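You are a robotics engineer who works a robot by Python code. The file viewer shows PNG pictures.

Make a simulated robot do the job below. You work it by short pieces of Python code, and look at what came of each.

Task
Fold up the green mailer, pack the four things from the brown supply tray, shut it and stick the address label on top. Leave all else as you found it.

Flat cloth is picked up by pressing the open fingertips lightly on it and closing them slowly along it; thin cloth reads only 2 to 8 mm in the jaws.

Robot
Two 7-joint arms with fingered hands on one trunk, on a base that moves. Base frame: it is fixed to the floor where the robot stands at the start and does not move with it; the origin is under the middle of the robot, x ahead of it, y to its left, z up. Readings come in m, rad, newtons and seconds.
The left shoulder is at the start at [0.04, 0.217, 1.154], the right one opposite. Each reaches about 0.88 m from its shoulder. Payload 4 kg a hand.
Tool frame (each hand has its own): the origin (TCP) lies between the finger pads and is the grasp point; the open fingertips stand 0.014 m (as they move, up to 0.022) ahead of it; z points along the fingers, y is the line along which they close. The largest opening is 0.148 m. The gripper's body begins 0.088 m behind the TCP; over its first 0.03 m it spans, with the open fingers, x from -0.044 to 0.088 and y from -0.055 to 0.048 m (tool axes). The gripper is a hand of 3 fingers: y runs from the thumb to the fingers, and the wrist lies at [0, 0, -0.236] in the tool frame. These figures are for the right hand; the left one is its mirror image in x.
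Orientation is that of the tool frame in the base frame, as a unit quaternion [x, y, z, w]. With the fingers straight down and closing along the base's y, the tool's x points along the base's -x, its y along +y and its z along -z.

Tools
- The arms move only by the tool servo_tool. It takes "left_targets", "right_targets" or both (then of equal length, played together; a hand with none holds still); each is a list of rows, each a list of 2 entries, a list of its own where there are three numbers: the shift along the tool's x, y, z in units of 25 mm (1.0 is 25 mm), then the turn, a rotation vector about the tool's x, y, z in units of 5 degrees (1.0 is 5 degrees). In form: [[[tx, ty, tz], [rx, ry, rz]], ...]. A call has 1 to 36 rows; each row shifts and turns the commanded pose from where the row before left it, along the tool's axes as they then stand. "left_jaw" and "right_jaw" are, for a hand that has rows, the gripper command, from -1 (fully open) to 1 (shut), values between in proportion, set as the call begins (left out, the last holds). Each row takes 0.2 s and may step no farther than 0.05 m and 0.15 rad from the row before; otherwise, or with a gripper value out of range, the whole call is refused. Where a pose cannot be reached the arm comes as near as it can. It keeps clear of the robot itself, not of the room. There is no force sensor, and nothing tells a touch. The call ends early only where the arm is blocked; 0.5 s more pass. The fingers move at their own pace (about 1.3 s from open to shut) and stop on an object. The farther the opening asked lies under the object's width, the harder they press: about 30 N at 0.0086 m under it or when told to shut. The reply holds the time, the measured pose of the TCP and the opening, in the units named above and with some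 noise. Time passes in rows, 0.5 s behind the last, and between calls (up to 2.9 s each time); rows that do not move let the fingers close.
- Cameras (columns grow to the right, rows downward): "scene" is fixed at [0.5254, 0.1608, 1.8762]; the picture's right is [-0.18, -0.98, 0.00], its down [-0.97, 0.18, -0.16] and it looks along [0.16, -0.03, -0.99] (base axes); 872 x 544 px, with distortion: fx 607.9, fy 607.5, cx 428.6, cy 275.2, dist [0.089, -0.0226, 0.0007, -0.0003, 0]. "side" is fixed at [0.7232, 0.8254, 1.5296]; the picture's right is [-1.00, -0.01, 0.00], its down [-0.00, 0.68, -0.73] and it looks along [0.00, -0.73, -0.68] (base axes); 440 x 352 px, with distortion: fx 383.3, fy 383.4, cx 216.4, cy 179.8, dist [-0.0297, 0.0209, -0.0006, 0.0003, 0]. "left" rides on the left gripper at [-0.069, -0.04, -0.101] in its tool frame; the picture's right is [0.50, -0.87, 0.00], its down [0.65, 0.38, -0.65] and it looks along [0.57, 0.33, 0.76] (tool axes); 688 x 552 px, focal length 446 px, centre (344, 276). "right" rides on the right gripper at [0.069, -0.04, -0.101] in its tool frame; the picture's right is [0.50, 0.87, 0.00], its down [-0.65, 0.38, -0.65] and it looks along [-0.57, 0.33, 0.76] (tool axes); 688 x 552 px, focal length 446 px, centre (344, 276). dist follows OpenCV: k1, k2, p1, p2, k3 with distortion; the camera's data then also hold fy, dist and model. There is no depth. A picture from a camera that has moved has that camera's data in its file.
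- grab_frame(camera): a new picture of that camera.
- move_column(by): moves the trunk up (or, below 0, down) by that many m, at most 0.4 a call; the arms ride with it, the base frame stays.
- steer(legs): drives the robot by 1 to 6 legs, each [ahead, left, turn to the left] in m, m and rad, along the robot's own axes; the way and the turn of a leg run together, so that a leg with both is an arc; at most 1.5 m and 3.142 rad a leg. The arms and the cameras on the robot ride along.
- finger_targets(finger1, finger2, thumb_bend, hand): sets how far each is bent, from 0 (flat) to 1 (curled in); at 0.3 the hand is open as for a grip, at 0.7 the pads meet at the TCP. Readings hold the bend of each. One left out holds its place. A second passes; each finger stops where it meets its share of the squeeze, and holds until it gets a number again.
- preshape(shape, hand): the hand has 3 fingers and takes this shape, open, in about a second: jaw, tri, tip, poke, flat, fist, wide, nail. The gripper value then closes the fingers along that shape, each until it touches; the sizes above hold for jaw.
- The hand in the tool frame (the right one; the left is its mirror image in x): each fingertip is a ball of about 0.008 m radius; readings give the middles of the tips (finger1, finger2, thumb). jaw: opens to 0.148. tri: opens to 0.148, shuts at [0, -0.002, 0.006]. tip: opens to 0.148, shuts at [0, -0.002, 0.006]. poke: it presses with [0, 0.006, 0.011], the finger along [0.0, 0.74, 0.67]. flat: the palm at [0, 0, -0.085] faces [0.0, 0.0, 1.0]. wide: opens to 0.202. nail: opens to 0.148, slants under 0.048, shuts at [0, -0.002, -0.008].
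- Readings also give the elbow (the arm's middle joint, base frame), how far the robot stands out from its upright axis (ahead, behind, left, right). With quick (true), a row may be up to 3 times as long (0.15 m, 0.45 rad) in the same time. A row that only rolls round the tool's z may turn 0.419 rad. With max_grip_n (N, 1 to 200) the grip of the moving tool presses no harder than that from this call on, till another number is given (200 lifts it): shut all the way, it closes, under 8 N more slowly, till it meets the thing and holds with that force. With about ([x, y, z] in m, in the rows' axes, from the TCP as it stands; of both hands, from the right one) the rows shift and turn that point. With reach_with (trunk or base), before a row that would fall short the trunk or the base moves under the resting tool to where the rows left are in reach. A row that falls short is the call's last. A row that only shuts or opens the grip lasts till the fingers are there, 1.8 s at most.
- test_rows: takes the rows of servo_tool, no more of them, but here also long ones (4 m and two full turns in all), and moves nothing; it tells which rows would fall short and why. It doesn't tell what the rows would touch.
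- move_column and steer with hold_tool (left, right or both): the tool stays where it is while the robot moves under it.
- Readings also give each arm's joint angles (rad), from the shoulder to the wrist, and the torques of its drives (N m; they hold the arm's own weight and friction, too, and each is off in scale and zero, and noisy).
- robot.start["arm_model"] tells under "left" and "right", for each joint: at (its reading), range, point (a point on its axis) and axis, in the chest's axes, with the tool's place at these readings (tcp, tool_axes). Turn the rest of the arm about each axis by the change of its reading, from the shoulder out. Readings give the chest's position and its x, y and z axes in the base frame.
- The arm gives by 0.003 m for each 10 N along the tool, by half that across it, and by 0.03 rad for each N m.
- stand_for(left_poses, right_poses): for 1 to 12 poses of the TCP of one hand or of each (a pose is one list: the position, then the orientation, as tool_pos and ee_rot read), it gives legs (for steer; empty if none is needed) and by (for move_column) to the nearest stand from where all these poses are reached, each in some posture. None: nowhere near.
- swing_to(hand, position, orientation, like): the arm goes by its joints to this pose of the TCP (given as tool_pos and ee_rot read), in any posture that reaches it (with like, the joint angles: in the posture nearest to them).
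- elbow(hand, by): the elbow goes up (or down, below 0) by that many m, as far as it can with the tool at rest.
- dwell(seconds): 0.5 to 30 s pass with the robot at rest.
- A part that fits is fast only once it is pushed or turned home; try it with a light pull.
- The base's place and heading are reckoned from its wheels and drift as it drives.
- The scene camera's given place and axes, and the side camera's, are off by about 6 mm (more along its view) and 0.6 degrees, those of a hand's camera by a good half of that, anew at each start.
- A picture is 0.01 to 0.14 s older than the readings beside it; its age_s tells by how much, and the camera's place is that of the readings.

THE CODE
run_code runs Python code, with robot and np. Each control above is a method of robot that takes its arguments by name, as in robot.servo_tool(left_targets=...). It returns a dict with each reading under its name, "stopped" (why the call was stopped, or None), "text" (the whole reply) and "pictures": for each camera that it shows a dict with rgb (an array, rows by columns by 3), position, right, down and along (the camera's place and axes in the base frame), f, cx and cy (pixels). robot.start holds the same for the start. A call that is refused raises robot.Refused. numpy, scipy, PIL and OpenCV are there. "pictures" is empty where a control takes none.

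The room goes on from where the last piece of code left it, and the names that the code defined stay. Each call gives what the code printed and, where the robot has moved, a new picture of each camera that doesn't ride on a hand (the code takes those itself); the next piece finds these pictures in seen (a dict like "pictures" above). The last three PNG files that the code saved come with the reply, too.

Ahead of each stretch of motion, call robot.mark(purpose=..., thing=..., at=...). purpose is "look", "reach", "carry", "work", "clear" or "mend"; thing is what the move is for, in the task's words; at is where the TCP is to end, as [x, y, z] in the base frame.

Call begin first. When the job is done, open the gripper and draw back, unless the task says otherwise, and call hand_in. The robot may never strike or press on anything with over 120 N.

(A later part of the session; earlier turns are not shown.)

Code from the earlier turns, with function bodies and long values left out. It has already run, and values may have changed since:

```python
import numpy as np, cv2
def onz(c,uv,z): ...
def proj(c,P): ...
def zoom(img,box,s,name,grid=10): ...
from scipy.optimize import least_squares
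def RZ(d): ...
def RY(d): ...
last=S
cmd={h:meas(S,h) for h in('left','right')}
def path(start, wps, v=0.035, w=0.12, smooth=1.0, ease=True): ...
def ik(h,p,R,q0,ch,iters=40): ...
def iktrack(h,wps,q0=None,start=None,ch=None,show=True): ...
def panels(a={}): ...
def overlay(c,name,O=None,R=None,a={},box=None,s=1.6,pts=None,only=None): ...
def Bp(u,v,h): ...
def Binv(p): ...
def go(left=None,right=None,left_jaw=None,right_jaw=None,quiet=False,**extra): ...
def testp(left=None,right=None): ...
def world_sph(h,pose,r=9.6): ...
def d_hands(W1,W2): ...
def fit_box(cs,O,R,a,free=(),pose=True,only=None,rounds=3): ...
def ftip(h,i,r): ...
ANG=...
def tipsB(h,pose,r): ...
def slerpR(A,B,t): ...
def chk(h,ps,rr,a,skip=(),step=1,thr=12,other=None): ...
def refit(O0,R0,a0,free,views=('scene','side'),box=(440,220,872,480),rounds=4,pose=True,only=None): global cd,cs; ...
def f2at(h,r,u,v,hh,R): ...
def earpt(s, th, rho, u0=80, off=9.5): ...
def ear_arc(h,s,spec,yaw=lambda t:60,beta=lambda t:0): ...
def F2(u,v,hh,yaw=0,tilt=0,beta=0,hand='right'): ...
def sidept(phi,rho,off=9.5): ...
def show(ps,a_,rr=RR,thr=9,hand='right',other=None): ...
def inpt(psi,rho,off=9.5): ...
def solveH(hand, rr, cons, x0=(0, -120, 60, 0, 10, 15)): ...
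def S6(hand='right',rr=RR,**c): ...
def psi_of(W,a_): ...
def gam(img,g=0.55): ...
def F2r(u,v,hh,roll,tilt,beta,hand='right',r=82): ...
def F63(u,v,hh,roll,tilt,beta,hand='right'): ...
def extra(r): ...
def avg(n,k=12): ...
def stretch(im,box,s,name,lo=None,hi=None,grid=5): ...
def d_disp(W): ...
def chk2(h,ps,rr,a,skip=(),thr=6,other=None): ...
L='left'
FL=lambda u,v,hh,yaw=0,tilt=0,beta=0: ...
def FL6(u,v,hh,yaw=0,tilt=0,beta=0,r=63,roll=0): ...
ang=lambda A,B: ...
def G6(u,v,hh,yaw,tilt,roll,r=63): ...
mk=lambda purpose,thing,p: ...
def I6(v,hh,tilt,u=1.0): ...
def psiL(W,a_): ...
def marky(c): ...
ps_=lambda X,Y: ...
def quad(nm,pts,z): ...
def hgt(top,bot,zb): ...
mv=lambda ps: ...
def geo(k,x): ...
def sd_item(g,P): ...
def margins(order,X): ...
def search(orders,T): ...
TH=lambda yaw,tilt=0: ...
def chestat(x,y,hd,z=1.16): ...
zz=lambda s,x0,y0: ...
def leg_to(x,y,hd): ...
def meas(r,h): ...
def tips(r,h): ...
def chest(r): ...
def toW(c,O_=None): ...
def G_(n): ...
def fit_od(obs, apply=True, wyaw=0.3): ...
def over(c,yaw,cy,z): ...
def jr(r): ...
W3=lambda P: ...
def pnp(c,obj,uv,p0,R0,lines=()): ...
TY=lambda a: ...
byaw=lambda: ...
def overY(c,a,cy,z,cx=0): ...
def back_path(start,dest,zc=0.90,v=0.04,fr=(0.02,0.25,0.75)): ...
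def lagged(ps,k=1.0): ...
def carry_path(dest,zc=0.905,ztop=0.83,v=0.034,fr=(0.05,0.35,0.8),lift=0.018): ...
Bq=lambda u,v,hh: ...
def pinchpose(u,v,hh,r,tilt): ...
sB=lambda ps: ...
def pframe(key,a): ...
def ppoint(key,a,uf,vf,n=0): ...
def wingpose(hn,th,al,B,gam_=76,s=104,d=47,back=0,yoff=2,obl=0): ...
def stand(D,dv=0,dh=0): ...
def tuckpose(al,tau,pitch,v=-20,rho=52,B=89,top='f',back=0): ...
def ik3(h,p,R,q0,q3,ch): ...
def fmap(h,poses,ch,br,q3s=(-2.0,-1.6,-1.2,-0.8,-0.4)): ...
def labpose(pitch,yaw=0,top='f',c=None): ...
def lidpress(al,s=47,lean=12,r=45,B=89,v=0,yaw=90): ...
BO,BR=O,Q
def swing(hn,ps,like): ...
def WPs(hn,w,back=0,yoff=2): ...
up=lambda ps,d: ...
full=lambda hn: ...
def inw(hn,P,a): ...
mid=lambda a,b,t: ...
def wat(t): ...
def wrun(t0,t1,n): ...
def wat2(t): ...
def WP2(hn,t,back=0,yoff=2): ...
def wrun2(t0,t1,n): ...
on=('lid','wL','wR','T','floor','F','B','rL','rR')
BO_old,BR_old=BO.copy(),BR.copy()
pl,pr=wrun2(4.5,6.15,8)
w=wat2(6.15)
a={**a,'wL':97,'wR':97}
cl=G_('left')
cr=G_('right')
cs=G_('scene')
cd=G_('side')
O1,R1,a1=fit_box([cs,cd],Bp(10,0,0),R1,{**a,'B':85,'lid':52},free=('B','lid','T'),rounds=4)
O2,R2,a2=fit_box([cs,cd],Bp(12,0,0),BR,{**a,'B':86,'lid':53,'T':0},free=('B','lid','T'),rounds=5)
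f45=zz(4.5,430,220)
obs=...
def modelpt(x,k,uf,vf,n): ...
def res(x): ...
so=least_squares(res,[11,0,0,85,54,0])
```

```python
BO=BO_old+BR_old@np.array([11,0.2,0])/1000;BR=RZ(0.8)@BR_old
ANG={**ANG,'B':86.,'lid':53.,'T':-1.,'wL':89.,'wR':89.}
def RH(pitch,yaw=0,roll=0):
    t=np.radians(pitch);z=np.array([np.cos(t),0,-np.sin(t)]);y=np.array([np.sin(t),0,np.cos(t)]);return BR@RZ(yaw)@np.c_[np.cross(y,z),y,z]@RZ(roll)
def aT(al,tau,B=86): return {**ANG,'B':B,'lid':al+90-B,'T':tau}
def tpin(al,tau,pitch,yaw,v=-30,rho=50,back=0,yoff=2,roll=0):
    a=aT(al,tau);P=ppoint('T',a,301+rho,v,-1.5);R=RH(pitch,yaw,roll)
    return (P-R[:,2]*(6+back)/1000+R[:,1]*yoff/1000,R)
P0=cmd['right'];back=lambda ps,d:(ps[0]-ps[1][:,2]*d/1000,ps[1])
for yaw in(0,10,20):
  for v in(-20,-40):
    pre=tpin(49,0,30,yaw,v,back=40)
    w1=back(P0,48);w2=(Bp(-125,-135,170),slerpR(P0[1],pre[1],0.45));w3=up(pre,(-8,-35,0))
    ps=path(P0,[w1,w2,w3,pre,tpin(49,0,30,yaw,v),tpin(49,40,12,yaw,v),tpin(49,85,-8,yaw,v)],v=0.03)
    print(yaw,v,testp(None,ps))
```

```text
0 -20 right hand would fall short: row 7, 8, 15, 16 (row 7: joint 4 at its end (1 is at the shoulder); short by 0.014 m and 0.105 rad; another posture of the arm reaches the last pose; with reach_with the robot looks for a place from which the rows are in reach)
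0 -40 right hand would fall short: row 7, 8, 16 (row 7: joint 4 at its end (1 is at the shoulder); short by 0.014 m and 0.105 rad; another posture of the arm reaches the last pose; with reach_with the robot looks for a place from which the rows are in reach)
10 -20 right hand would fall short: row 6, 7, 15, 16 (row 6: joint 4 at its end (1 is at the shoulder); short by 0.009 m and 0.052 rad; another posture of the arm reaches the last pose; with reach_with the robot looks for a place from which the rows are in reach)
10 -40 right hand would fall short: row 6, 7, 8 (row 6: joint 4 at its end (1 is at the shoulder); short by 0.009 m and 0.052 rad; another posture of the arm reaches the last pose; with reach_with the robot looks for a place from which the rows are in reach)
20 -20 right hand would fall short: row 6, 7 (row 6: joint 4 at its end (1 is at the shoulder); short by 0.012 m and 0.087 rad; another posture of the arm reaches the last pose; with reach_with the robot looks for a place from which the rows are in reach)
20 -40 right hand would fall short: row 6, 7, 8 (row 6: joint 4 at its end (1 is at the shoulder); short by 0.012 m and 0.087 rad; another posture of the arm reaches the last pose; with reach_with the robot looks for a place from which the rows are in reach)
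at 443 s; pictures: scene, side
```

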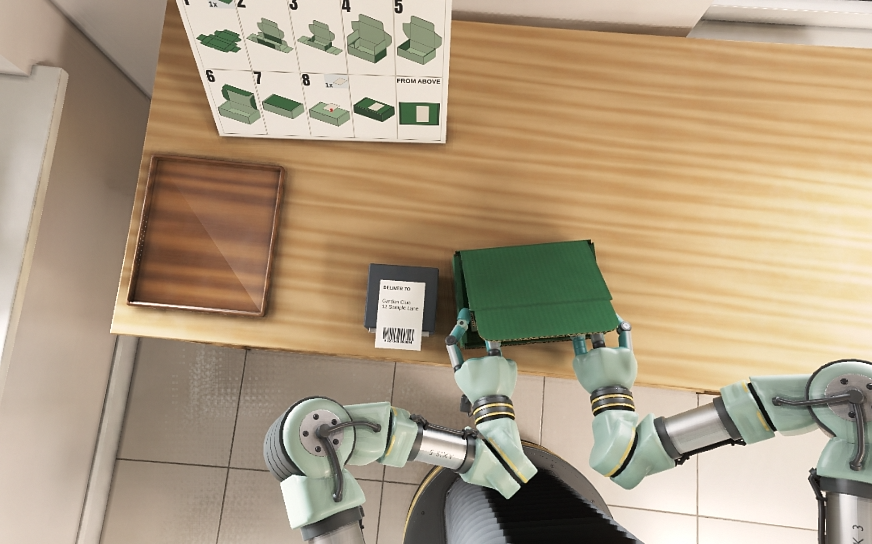

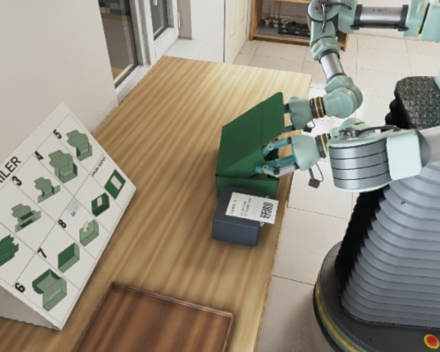

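```python
am=robot.start['arm_model']['right'];print([j['range'] for j in am['joints']] if 'joints' in am else am)
q,e,P=ik('right',*cmd['right'],np.array(last['right_joint angles']),chest(last));print(np.round([Binv(p) for p in P]),e, last['trunk travel left (down, up)'],np.round(Binv(chest(last)[0])))
for yaw in(0,10,20,30):
  for v in(-30,):
    w1=back(P0,48);w3=tpin(49,0,33,yaw+15,-150);w2=(Bp(-70,-150,165),slerpR(P0[1],w3[1],0.5))
    ps=path(P0,[w1,w2,w3,tpin(49,0,30,yaw,v),tpin(49,40,12,yaw,v),tpin(49,85,-8,yaw,v)],v=0.03)
    print(yaw,v,len(ps),testp(None,ps))
```

```text
{'at': [1.6804, 0.67928, -1.33256, 2.03732, -2.17346, 2.26596, 2.14536], 'range': [[-1.15192, 2.96706], [-0.40143, 2.56563], [-2.56563, 2.56563], [0.03491, 2.51327], [-2.86234, 2.86234], [-2.86234, 2.86234], [-3.00197, 3.00197]], 'point': [[0.0348, -0.1468, 0.0009], [0.0348, -0.2169, 0.0009], [0.1195, -0.2858, 0.0106], [0.3345, -0.4237, 0.0424], [0.3782, -0.3452, 0.0695], [0.4103, -0.1643, 0.1133], [0.4107, -0.1643, 0.0583]], 'axis': [[0.0, -1.0, -0.0003], [0.114, 0.0003, -0.9935], [0.7729, -0.6283, 0.0885], [-0.2581, -0.1839, 0.9485], [0.17, 0.9577, 0.232], [-0.4668, 0.7271, -0.5035], [0.0079, 0.0006, -1.0]], 'slides': [False, False, False, False, False, False, False], 'tcp': [0.4122, -0.1642, -0.1224], 'tool_axes': [[-1.0, -0.0003, -0.0079], [-0.0003, 1.0, 0.0005], [0.0079, 0.0006, -1.0]]}
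[[-548. -133.  375.]
 [-549. -203.  375.]
 [-448. -243.  372.]
 [-202. -314.  345.]
 [-198. -237.  291.]
 [-250.  -80.  200.]
 [-200.  -84.  179.]] 0.00015641087400402467 [-0.325, 0.181] [-580.   15.  374.]
0 -30 24 right hand would fall short: row 19, 20, 21, 22, 23, 24 (row 19: the arm would meet the other arm; short by 0.007 m and 0.07 rad; another posture of the arm reaches the last pose; with reach_with the robot looks for a place from which the rows are in reach)
10 -30 23 every row is in reach
20 -30 23 every row is in reach
30 -30 23 every row is in reach
at 443 s; pictures: scene, side
```

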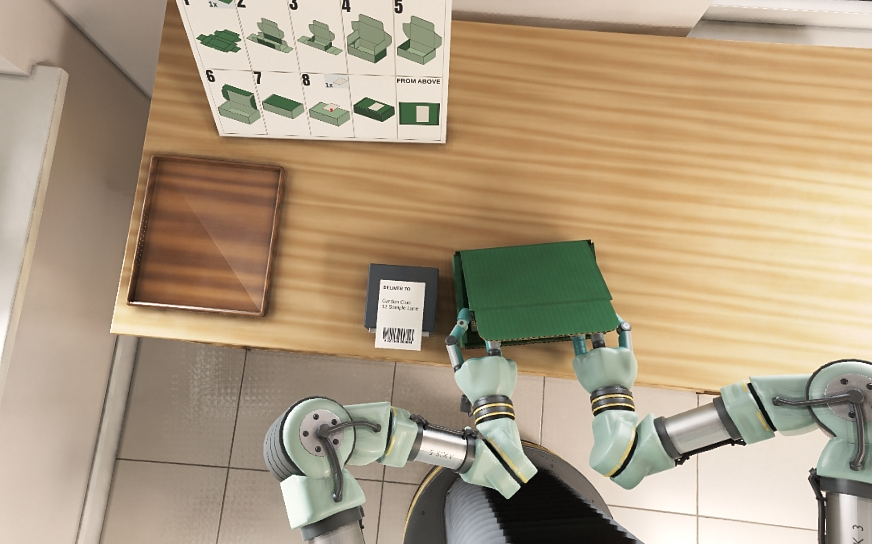

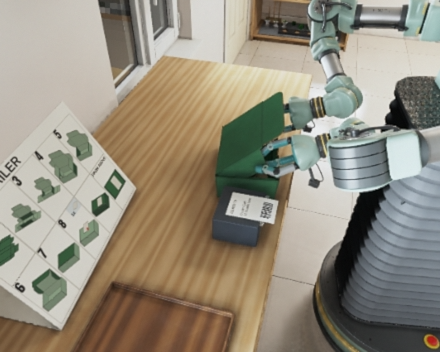

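```python
aN=aT(49,-1);WL_=world_sph(L,cmd[L],9.6)
w1=up(back(P0,46),(0,-4,0));w3=tpin(49,-1,37,20,-160,yoff=5);w2=(Bp(-78,-160,150),slerpR(P0[1],w3[1],0.25))
pa=path(P0,[w1,w2],v=0.022,smooth=0.8);print(len(pa));chk('right',pa,20,aN,thr=8,other=lambda i:WL_)
g=tpin(49,-1,34,8,-30,yoff=5)
pb=path(w2,[w3,tpin(49,-1,37,14,-95,yoff=5),g],v=0.03);print(len(pb));chk('right',pb,30,aN,thr=12,other=lambda i:WL_)
print(d_hands(world_sph('right',g,30),WL_));print(testp(None,pa+pb))
def intuck(P,a): 
    o,R=pframe('T',a);x=(np.array(P)-o)@R*1000;x[...,0]-=301;return np.round(x,1)
print(intuck([g[0]+g[1]@ftip('right',i,30) for i in range(3)],aN))
```

```text
6
0 [-46. -96. 113.] {'wR': (-2.0, 'thd')}  
1 [-66. -97. 122.] {'wR': (7.8, 'thd')}  
14
9 [ -70. -130.  214.] {'T': (6.1, 'f1d')}  
10 [ -70. -101.  214.] {'T': (6.9, 'f1d')}  
11 [-70. -72. 214.] {'T': (7.7, 'f1d')}  
12 [-70. -44. 214.] {'T': (8.6, 'f1d')}  
13 [-70. -30. 214.] {'T': (9.0, 'f1d')}  (17, 'cam', 'wrist')
(17, 'cam', 'wrist')
every row is in reach
[[ 55.6  -2.7 -18.8]
 [ 50.2 -54.2 -23.7]
 [ 46.4 -31.9  23.2]]
at 443 s; pictures: scene, side
```

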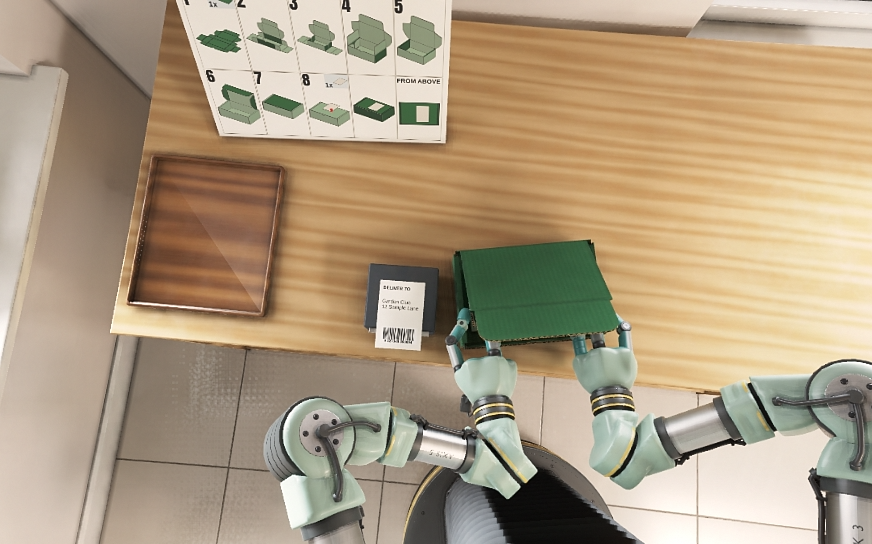

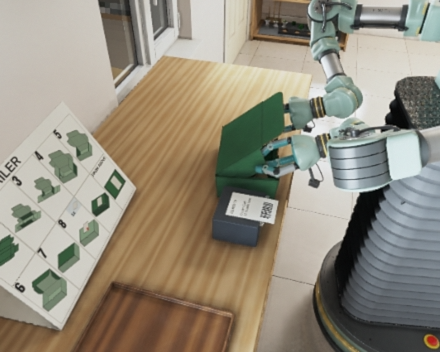

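```python
P1=up(P0,(0,-5,0))
mk('clear','let go of the right lid wing',w2[0])
r=go(None,[mid(P0,P1,0.5),P1],right_jaw=jr(20))
print(last['right_bend'],last['left_bend'])
cl=G_('left');cr=G_('right');cd=G_('side')
overlay(cr,'r.png',BO,BR,aN,s=1.3,only=on)
overlay(cd,'a.png',BO,BR,aN,box=(190,60,330,240),s=4.5)
```

```text
TEXT ["right joints allow a turn about the tool's z of: [3.316, -4.712]"]
right T [0.6065 0.0348 0.8905] lag mm(T) [ 1.3 -0.4  1.4] deg [ 0.  -0.2 -0.1] w 0.0215 q [ 1.53  0.37 -2.2   2.17  0.84 -2.12  1.48]
[0.66, 0.66, 0.64] [0.71, 0.71, 0.68]
at 444 s; pictures: scene, side, r.png, a.png
```

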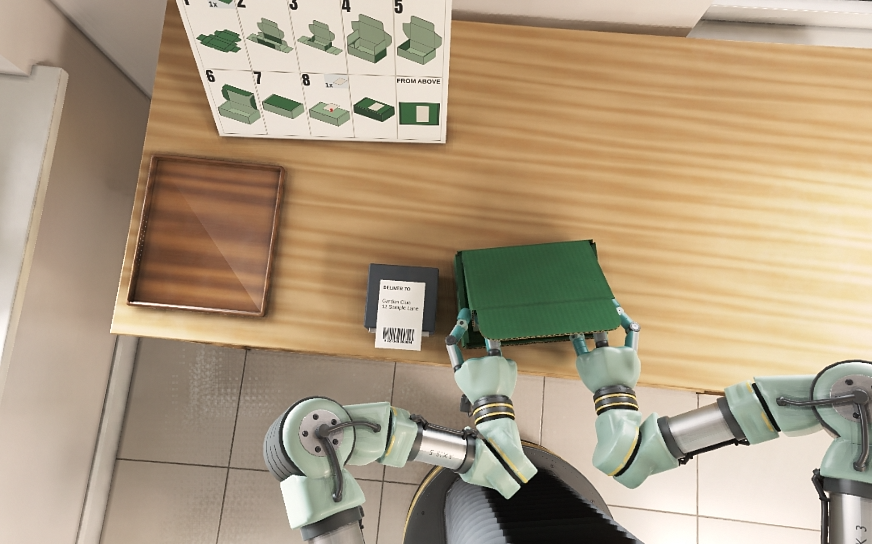

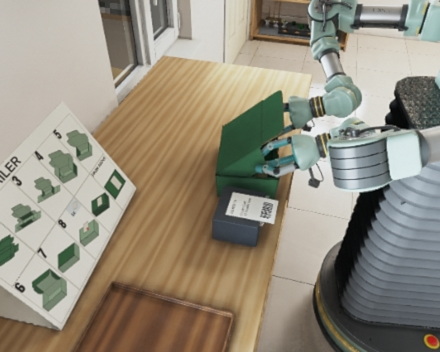

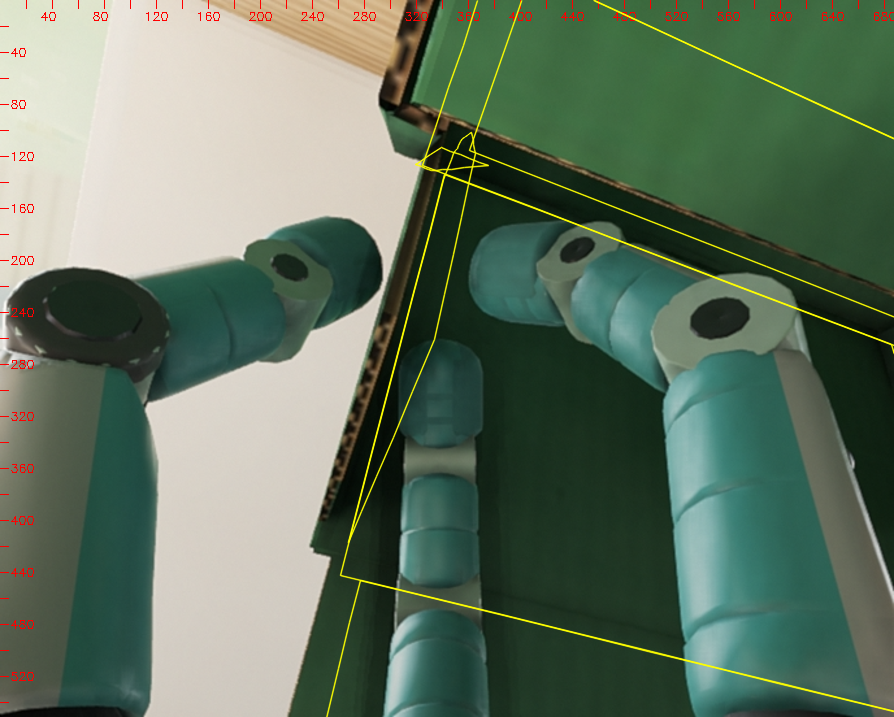

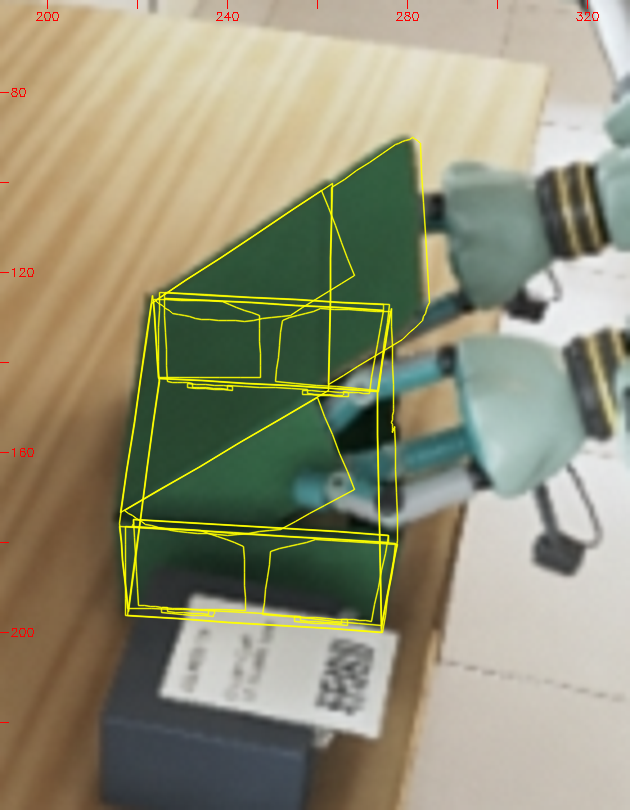

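```python
BO=Bp(0.5,-3.5,0);aN=aT(48,-1)
w1=back(P1,48);w1=up(w1,(0,Binv(P1[0])[1]-Binv(w1[0])[1]-2,0))
w3=tpin(48,-1,37,22,-160,yoff=5);w2=(Bp(-80,-158,150),slerpR(P0[1],w3[1],0.25))
pa=path(P1,[w1,w2],v=0.022,smooth=0.8);chk('right',pa,20,aN,thr=8,other=lambda i:WL_)
pb=path(w2,[w3],v=0.03);chk('right',pb,30,aN,thr=12,other=lambda i:WL_)
print(testp(None,pa+pb))
mk('reach','the tuck flap of the mailer lid',tpin(48,-1,34,13,-32,yoff=5)[0])
r=go(None,pa,quiet=True)
r=go(None,pb,right_jaw=jr(30))
print(last['right_bend'],last['left_bend'])
cr=G_('right');cd=G_('side');cs=G_('scene')
overlay(cr,'r.png',BO,BR,aN,s=1.3,only=on)
overlay(cd,'d.png',BO,BR,aN,box=(190,60,330,240),s=4.5)
overlay(cs,'a.png',BO,BR,aN,box=(430,220,660,370),s=4.5)
```

```text
0 [-46. -98. 113.] {'wR': (-0.3, 'thd')}  
every row is in reach
TEXT ["right joints allow a turn about the tool's z of: [3.142, -4.887]"]
TEXT ["right joints allow a turn about the tool's z of: [1.396, -5.061]"]
right T [ 0.5809 -0.0313  0.9977] lag mm(T) [-3.   1.4  0. ] deg [-0.1 -0.2  0.1] w 0.0428 q [ 1.74  0.98 -1.83  2.39  0.98 -1.2   1.65]
[0.58, 0.58, 0.58] [0.71, 0.71, 0.68]
at 448 s; pictures: scene, side, r.png, d.png, a.png
```

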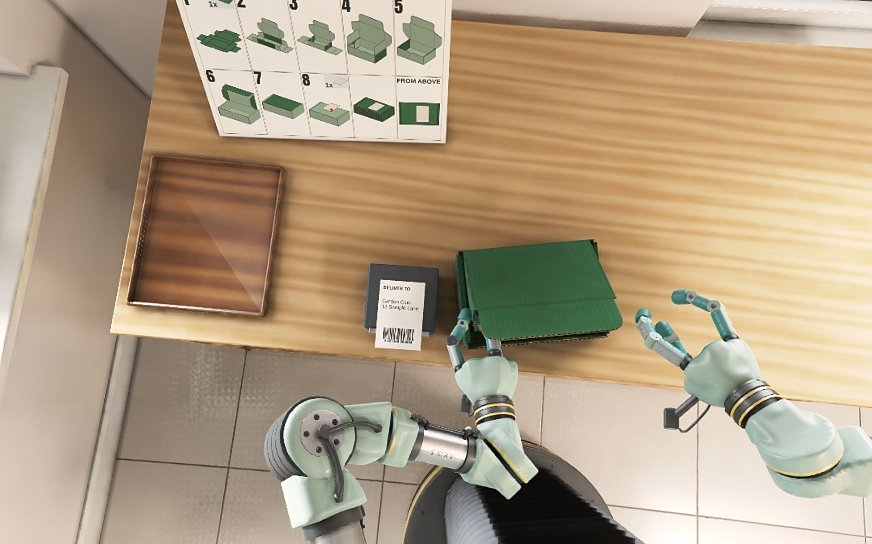

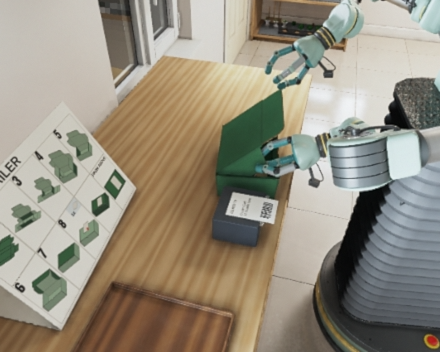

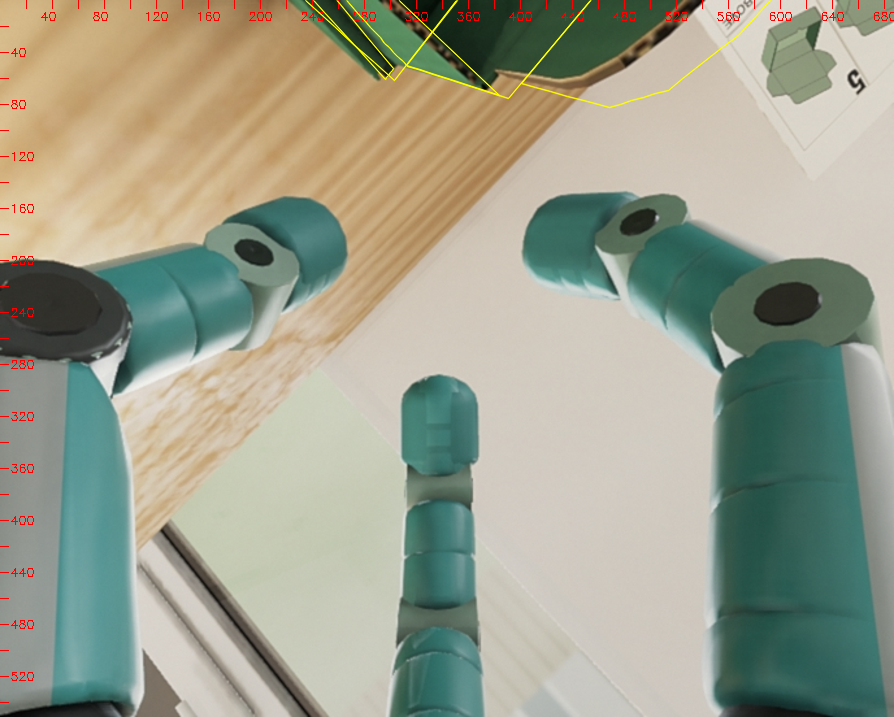

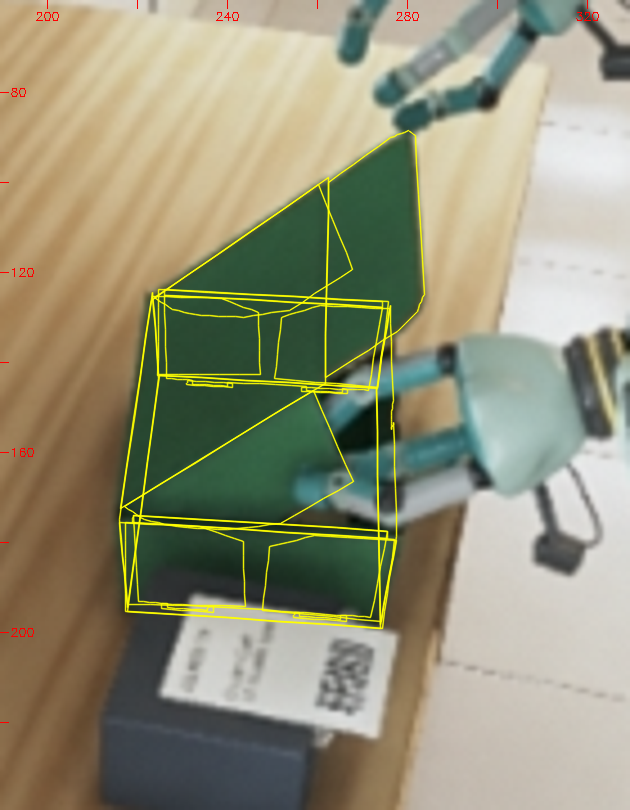

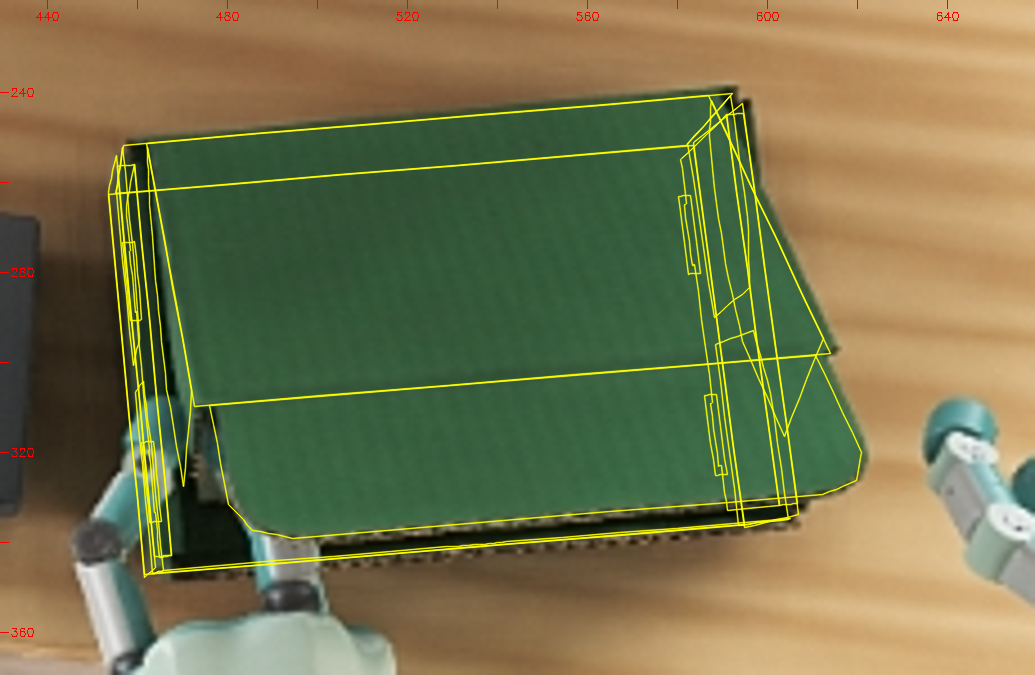

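```python
BO=Bp(1,-0.7,0)
g=tpin(48,0.5,34,13,-32,rho=49,yoff=4)
pb=path(w3,[tpin(48,0.5,37,17,-95,rho=49,yoff=5),g],v=0.025);chk('right',pb,30,aT(48,0),thr=7,other=lambda i:WL_)
print(testp(None,pb))
r=go(None,pb)
aN=aT(48,0)
print(intuck(tips(last,'right'),aN))
cr=G_('right');cd=G_('side');cs=G_('scene')
overlay(cr,'r.png',BO,BR,aN,s=1.3,only=on)
overlay(cd,'d.png',BO,BR,aN,box=(190,60,330,240),s=4.5)
```

```text
1 [ -68. -129.  216.] {'T': (5.1, 'f1d')}  
2 [ -68. -107.  215.] {'T': (5.4, 'f1d')}  
3 [-68. -85. 215.] {'T': (5.6, 'f1d')}  
4 [-68. -64. 215.] {'T': (5.7, 'f1d')}  
5 [-68. -42. 214.] {'T': (5.8, 'f1d')}  
6 [-68. -33. 214.] {'T': (5.9, 'f1d')}  
every row is in reach
TEXT ["right joints allow a turn about the tool's z of: [1.92, -5.934]"]
right T [0.5611 0.0952 0.9964] lag mm(T) [-0.5  2.6  1.3] deg [-0.1 -0.  -0.1] w 0.0428 q [ 1.71  0.46 -1.82  2.35  1.12 -1.81  2.35]
[[ 57.6  -1.8 -16.9]
 [ 48.7 -52.2 -24.3]
 [ 46.  -32.   22.9]]
at 450 s; pictures: scene, side, r.png, d.png
```

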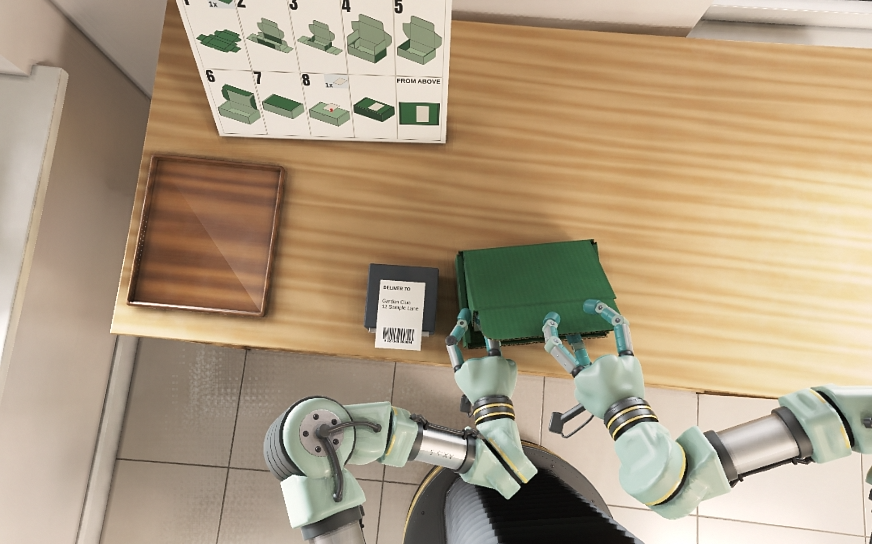

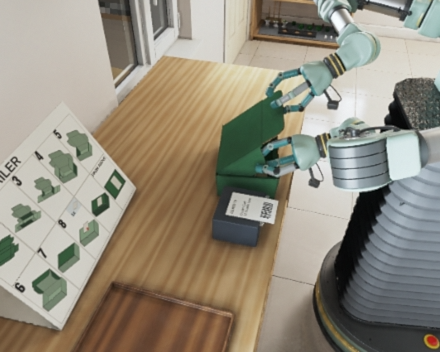

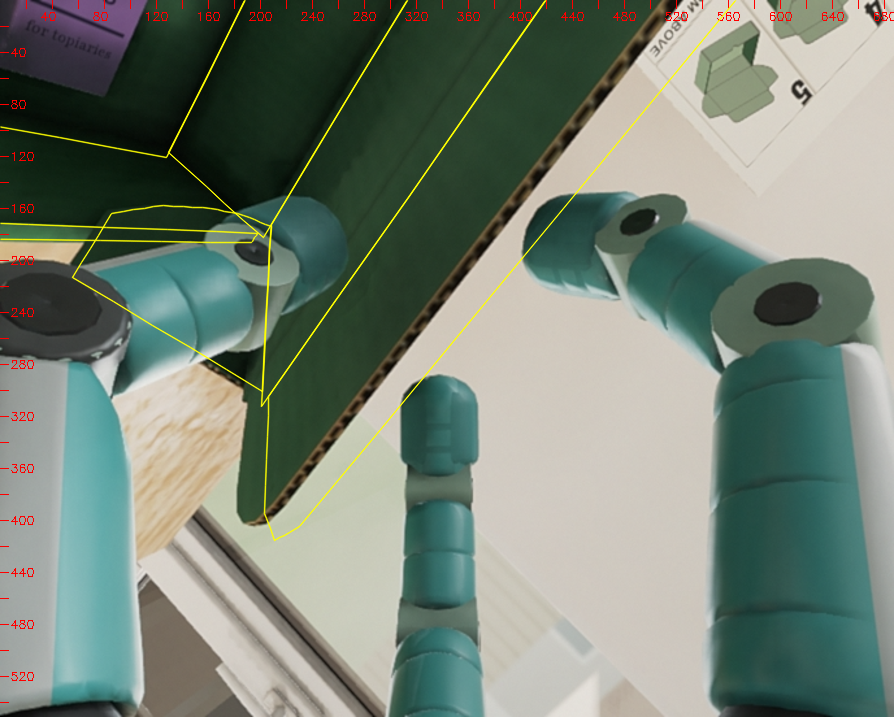

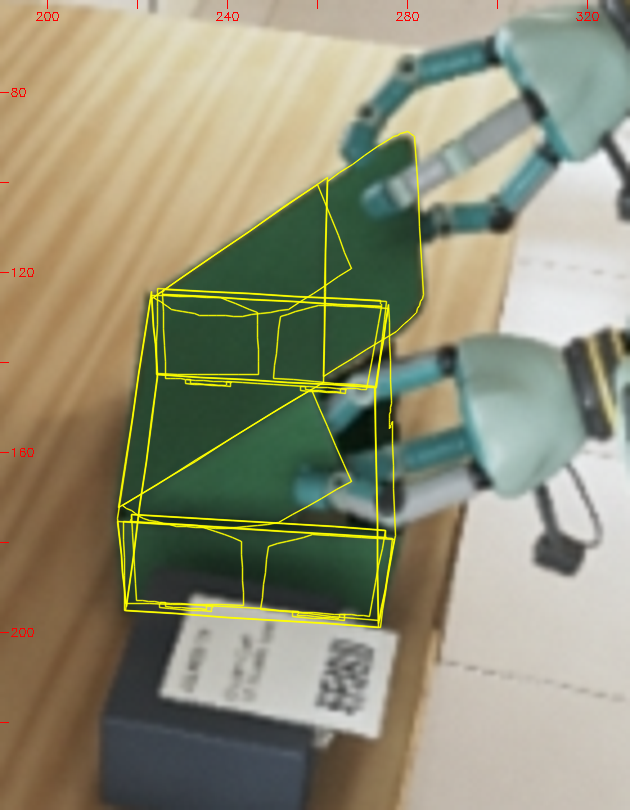

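```python
def edge_tri(c1,px1,c2,px2):
    out=[]
    r1=[onz(c1,p,c1['position'][2]-0.05)-c1['position'] for p in px1]
    n=np.cross(r1[0],r1[1])
    for p in px2:
        d=onz(c2,p,0.9)-c2['position'];t=(c1['position']-c2['position'])@n/(d@n);out.append(c2['position']+d*t)
    return np.array(out)
zoom(cs['rgb'],(460,300,630,360),6,'s.png')
E=edge_tri(cr,[(657/1.3,3/1.3),(283/1.3,503/1.3)],cs,[f45(310,541),f45(560,520),f45(780,502)])
print(np.round([Binv(e) for e in E],1),intuck(E,aN))
```

```text
[[-81.   78.  209. ]
 [-80.9  -2.  210.8]
 [-81.  -71.7 212.4]] [[ 61.3  78.    7.9]
 [ 62.5  -2.    6.6]
 [ 63.6 -71.7   5.4]]
at 450 s; pictures: s.png
```

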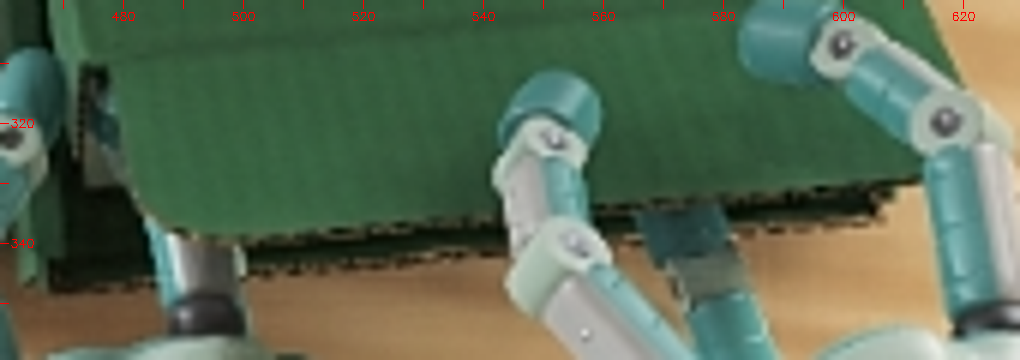

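```python
g1=tpin(49.3,0,33,13,-32,rho=48,yoff=2)
mk('work','pinch the tuck flap of the mailer lid',g1[0])
r=go(None,[mid(g,g1,0.5),g1,g1,g1],right_jaw=1,max_grip_n=10)
aN=aT(49.3,0)
print(intuck(tips(last,'right'),aN),last['right_bend'])
cr=G_('right');cd=G_('side');cs=G_('scene')
overlay(cr,'r.png',BO,BR,aN,s=1.3,only=on)
overlay(cd,'d.png',BO,BR,aN,box=(190,60,330,240),s=4.5)
```

```text
TEXT ["right joints allow a turn about the tool's z of: [1.92, -5.934]"]
right T [0.5585 0.094  0.9893] lag mm(T) [-0.1  2.2 -0.4] deg [ 0.2 -0.1  0.1] w 0.0032 q [ 1.68  0.46 -1.83  2.37  1.07 -1.84  2.38]
[[ 50.6 -18.7  -9.4]
 [ 47.5 -36.6  -8.5]
 [ 45.3 -30.8   7.8]] [0.67, 0.69, 0.69]
at 452 s; pictures: scene, side, r.png, d.png
```

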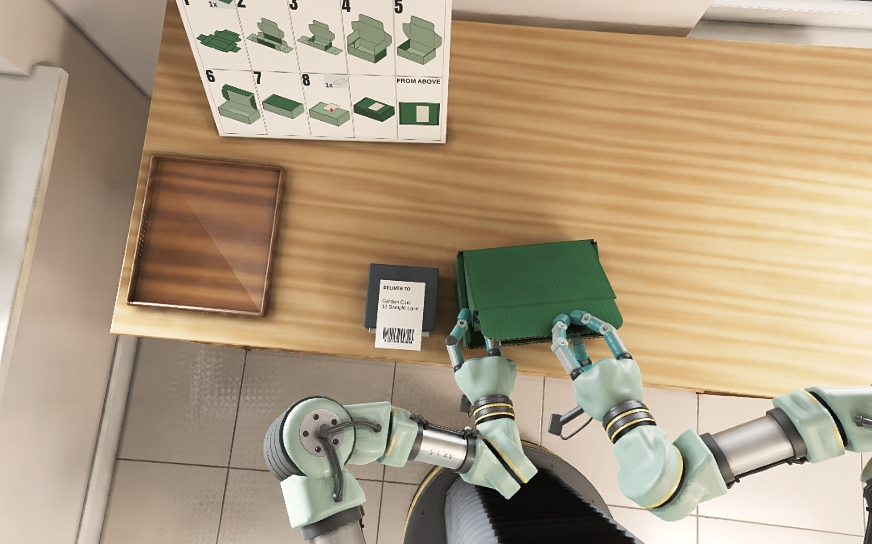

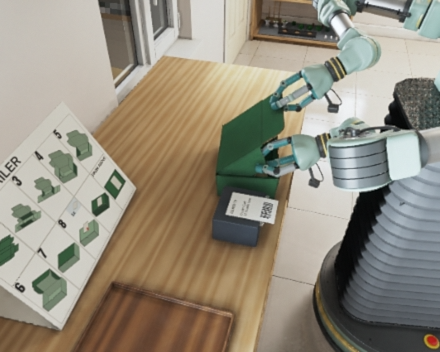

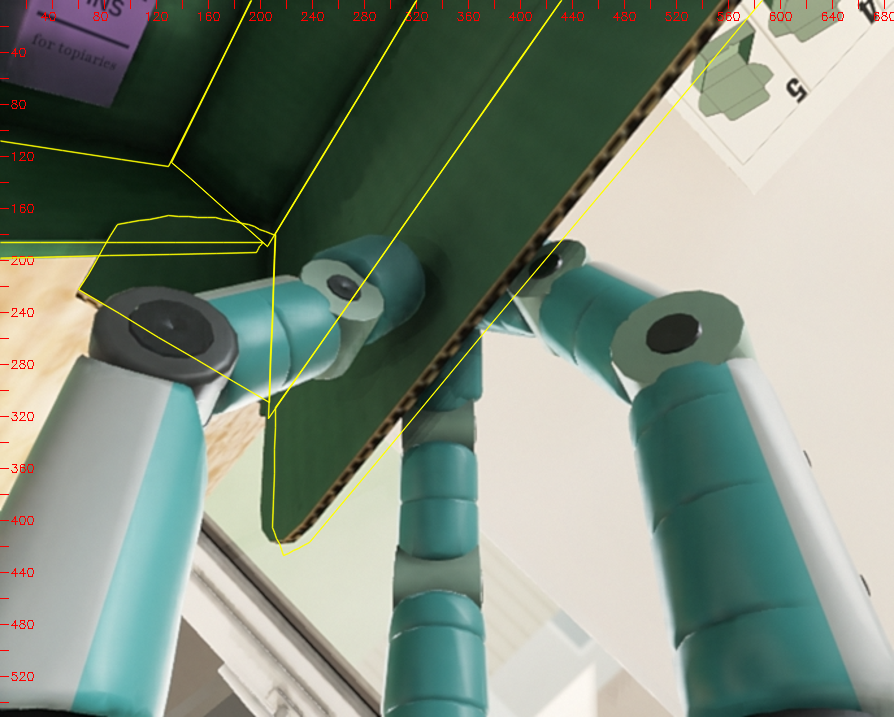

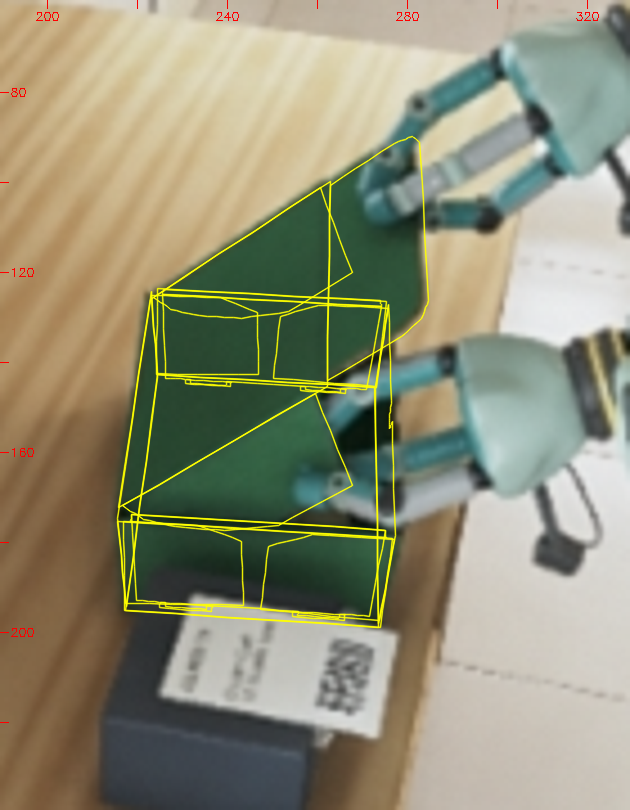

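```python
Q0=cmd[L];Q1=up(Q0,(0,3,0));WR_=world_sph('right',cmd['right'],9.6)
print(np.round(Binv(Q0[0]),1),[np.round(Binv(t),1).tolist() for t in tips(last,L)])
x1=back(Q1,48);x1=up(x1,(0,Binv(Q1[0])[1]-Binv(x1[0])[1]+2,0))
LP=lambda al,s=47,v=-25,lean=10,r=40,B=86,yaw=90:lidpress(al,s=s,lean=lean,r=r,B=B,v=v,yaw=yaw)
gL=LP(49.3);print(np.round(Binv(gL[0])),np.round(BR.T@gL[1],2),tipsB(L,gL,40))
preL=up(gL,(14,0,25))
x2=(Bp(-75,160,150),slerpR(Q0[1],gL[1],0.15));x3=(Bp(-10,165,215),slerpR(Q0[1],gL[1],0.5));x4=(Bp(75,80,190),slerpR(Q0[1],gL[1],0.85))
la=path(Q1,[x1,x2],v=0.022,smooth=0.8);lb=path(x2,[x3,x4,preL],v=0.04,w=0.13)
chk2(L,la,20,aN,thr=8,other=lambda i:WR_);chk2(L,lb,40,aN,thr=15,other=lambda i:WR_)
print(len(la),len(lb),testp(la+lb+[gL,LP(68),LP(90)]))
iktrack(L,[x1,x2,x3,x4,preL,gL,LP(90)]);
```

```text
[-31.9 100.6 108.1] [[-33.9, 97.2, 100.5], [-29.1, 95.7, 110.9], [-31.2, 110.8, 104.5]]
[ 72. -25. 121.] [[ 0.   -0.98  0.17]
 [-1.   -0.    0.  ]
 [ 0.   -0.17 -0.98]] [[ 53.  10. 111.]
 [ 53. -60. 111.]
 [112. -25. 122.]]
0 [-43. 104. 113.] {'T': (6.8, 'f2m'), 'wL': (-0.7, 'f2d')}  
1 [-62. 105. 121.] {'wL': (2.7, 'f2d')}  
dispenser 43
dispenser 56
6 15 every row is in reach
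left [ 1.44  0.39 -2.05  2.32  1.04 -2.44  1.57] err 0.000 elbow [0.47 0.33 1.09] wrist [0.35 0.09 1.  ]
left [ 1.74  0.6  -2.26  2.44  0.77 -1.85  1.08] err 0.000 elbow [0.45 0.4  1.19] wrist [0.38 0.17 1.05]
left [ 2.26  0.57 -2.48  2.07  1.15 -0.7  -0.31] err 0.000 elbow [0.4  0.4  1.33] wrist [0.5  0.2  1.17]
left [ 2.03  0.15 -2.39  1.22  2.44 -0.98 -1.85] err 0.000 elbow [0.46 0.25 1.29] wrist [0.65 0.07 1.19]
left [ 1.71 -0.26 -2.29  0.41  2.67 -1.52 -2.09] err 0.000 elbow [0.45 0.1  1.18] wrist [ 0.68 -0.06  1.16]
left [ 1.75 -0.21 -2.35  0.64  2.62 -1.35 -2.04] err 0.000 elbow [0.46 0.11 1.19] wrist [ 0.67 -0.06  1.13]
left [ 1.77 -0.18 -2.39  0.82  2.55 -1.2  -1.98] err 0.000 elbow [0.46 0.12 1.2 ] wrist [ 0.65 -0.06  1.11]
at 452 s; pictures: scene, side
```

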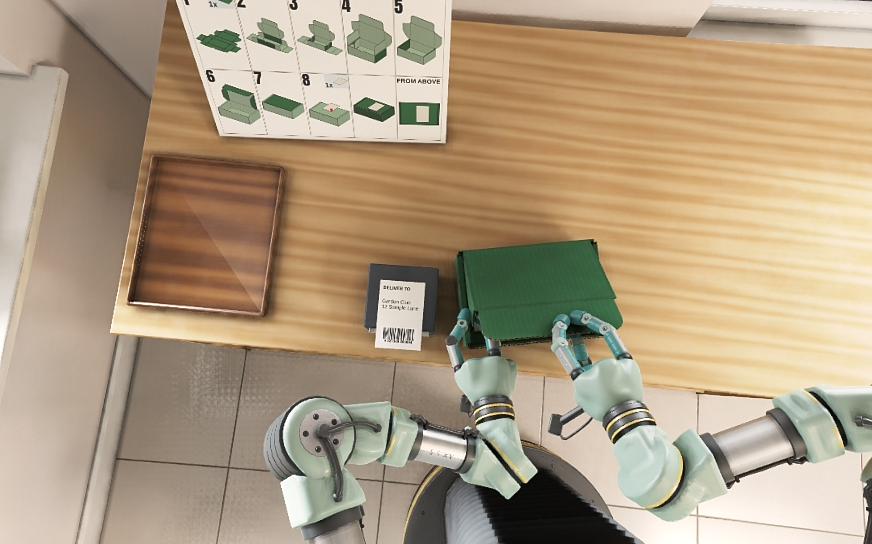

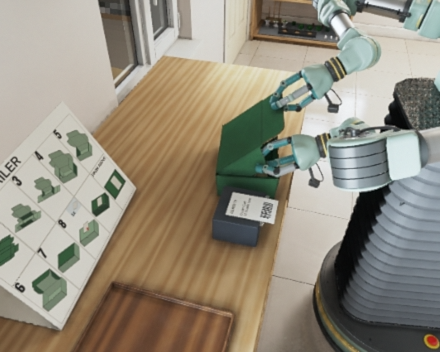

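```python
Q1=up(Q0,(0,1.5,0))
mk('clear','let go of the left lid wing',x2[0])
r=go([Q1,Q1],None,left_jaw=jr(20))
print(last['right_bend'],last['left_bend'])
cl=G_('left');cd=G_('side')
overlay(cl,'l.png',BO,BR,aN,s=1.3,only=on)
chk(L,[gL,LP(60),LP(68)][:1],40,aN,thr=8)
for al in(60,68,80,90): chk(L,[LP(al)],40,aT(al,100),thr=8)
```

```text
TEXT ["left joints allow a turn about the tool's z of: [4.887, -3.316]"]
left T [0.5729 0.2307 0.8897] lag mm(T) [-1.4 -1.   0.6] deg [-0.2  0.3 -0.1] w 0.0263 q [ 1.49  0.37 -2.11  2.17  0.88 -2.17  1.44]
[0.7, 0.71, 0.68] [0.64, 0.63, 0.63]
0 [ 72. -25. 121.] {'lid': (-0.5, 'f1d')}  
0 [ 65. -25. 115.] {'lid': (-0.4, 'f1d')}  
0 [ 61. -25. 110.] {'lid': (-0.3, 'f1d')}  
0 [ 56. -25. 101.] {'lid': (-0.2, 'f1d')}  
0 [ 54. -25.  93.] {'lid': (-0.1, 'f1d')}
at 453 s; pictures: scene, side, l.png
```

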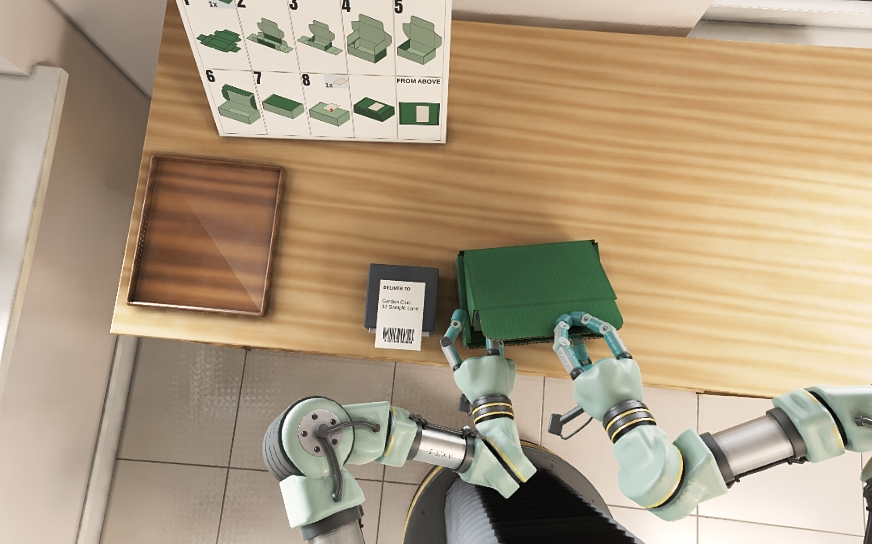

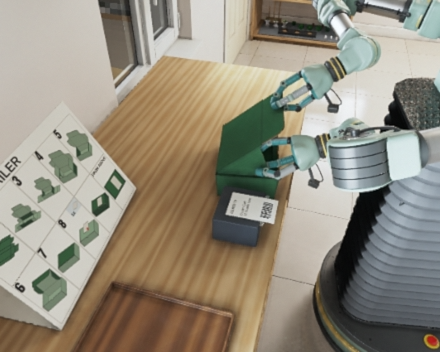

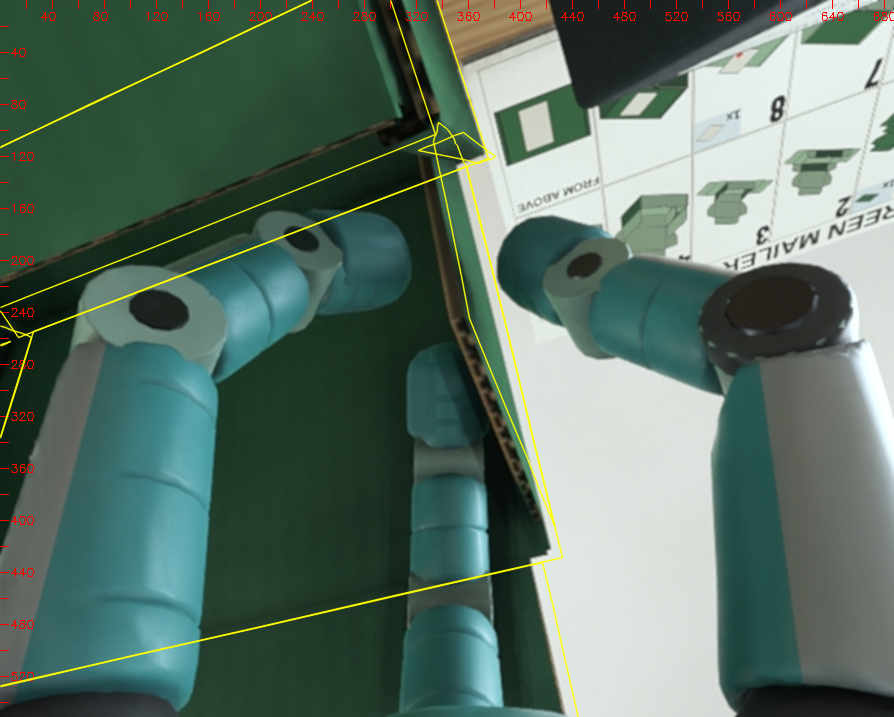

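```python
BO=Bp(0,-1.5,0)
x1=back(Q1,48);x1=up(x1,(0,Binv(Q1[0])[1]-Binv(x1[0])[1]-1,0))
gL=LP(49.3);preL=up(gL,(9,0,14))
la=path(Q1,[x1,x2],v=0.022,smooth=0.8);lb=path(x2,[x3,x4,up(gL,(14,10,35)),preL],v=0.04,w=0.13)
chk2(L,lb,40,aN,thr=12,other=lambda i:WR_);print(testp(la+lb))
mk('reach','the top of the mailer lid',gL[0])
r=go(la,None,quiet=True)
r=go(lb,None,left_jaw=jr(40))
print(last['right_bend'],last['left_bend'])
def inlid(P,a): 
    o,R=pframe('lid',a);x=(np.array(P)-o)@R*1000;x[...,0]-=150;return np.round(x,1)
print(inlid(tips(last,L),aN))
cl=G_('left');cr=G_('right');cd=G_('side');cs=G_('scene')
overlay(cl,'l.png',BO,BR,aN,s=1.3,only=on);overlay(cr,'r.png',BO,BR,aN,s=1.3,only=on)
overlay(cd,'d.png',BO,BR,aN,box=(190,60,330,240),s=4.5)
```

```text
dispenser 56
every row is in reach
TEXT ["left joints allow a turn about the tool's z of: [4.363, -3.665]"]
TEXT ["left joints allow a turn about the tool's z of: [1.047, -5.061]"]
left T [0.7063 0.1244 0.9153] lag mm(T) [-1.4 -0.3 -0.5] deg [-0.2  0.2  0. ] w 0.0648 q [ 1.66 -0.16 -1.94  0.6   2.28 -1.56 -1.92]
[0.7, 0.71, 0.68] [0.53, 0.53, 0.52]
[[ 50.4   8.7 -25.7]
 [ 51.3 -59.  -26.3]
 [ 11.9 -25.1 -73.1]]
at 458 s; pictures: scene, side, l.png, r.png, d.png
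```

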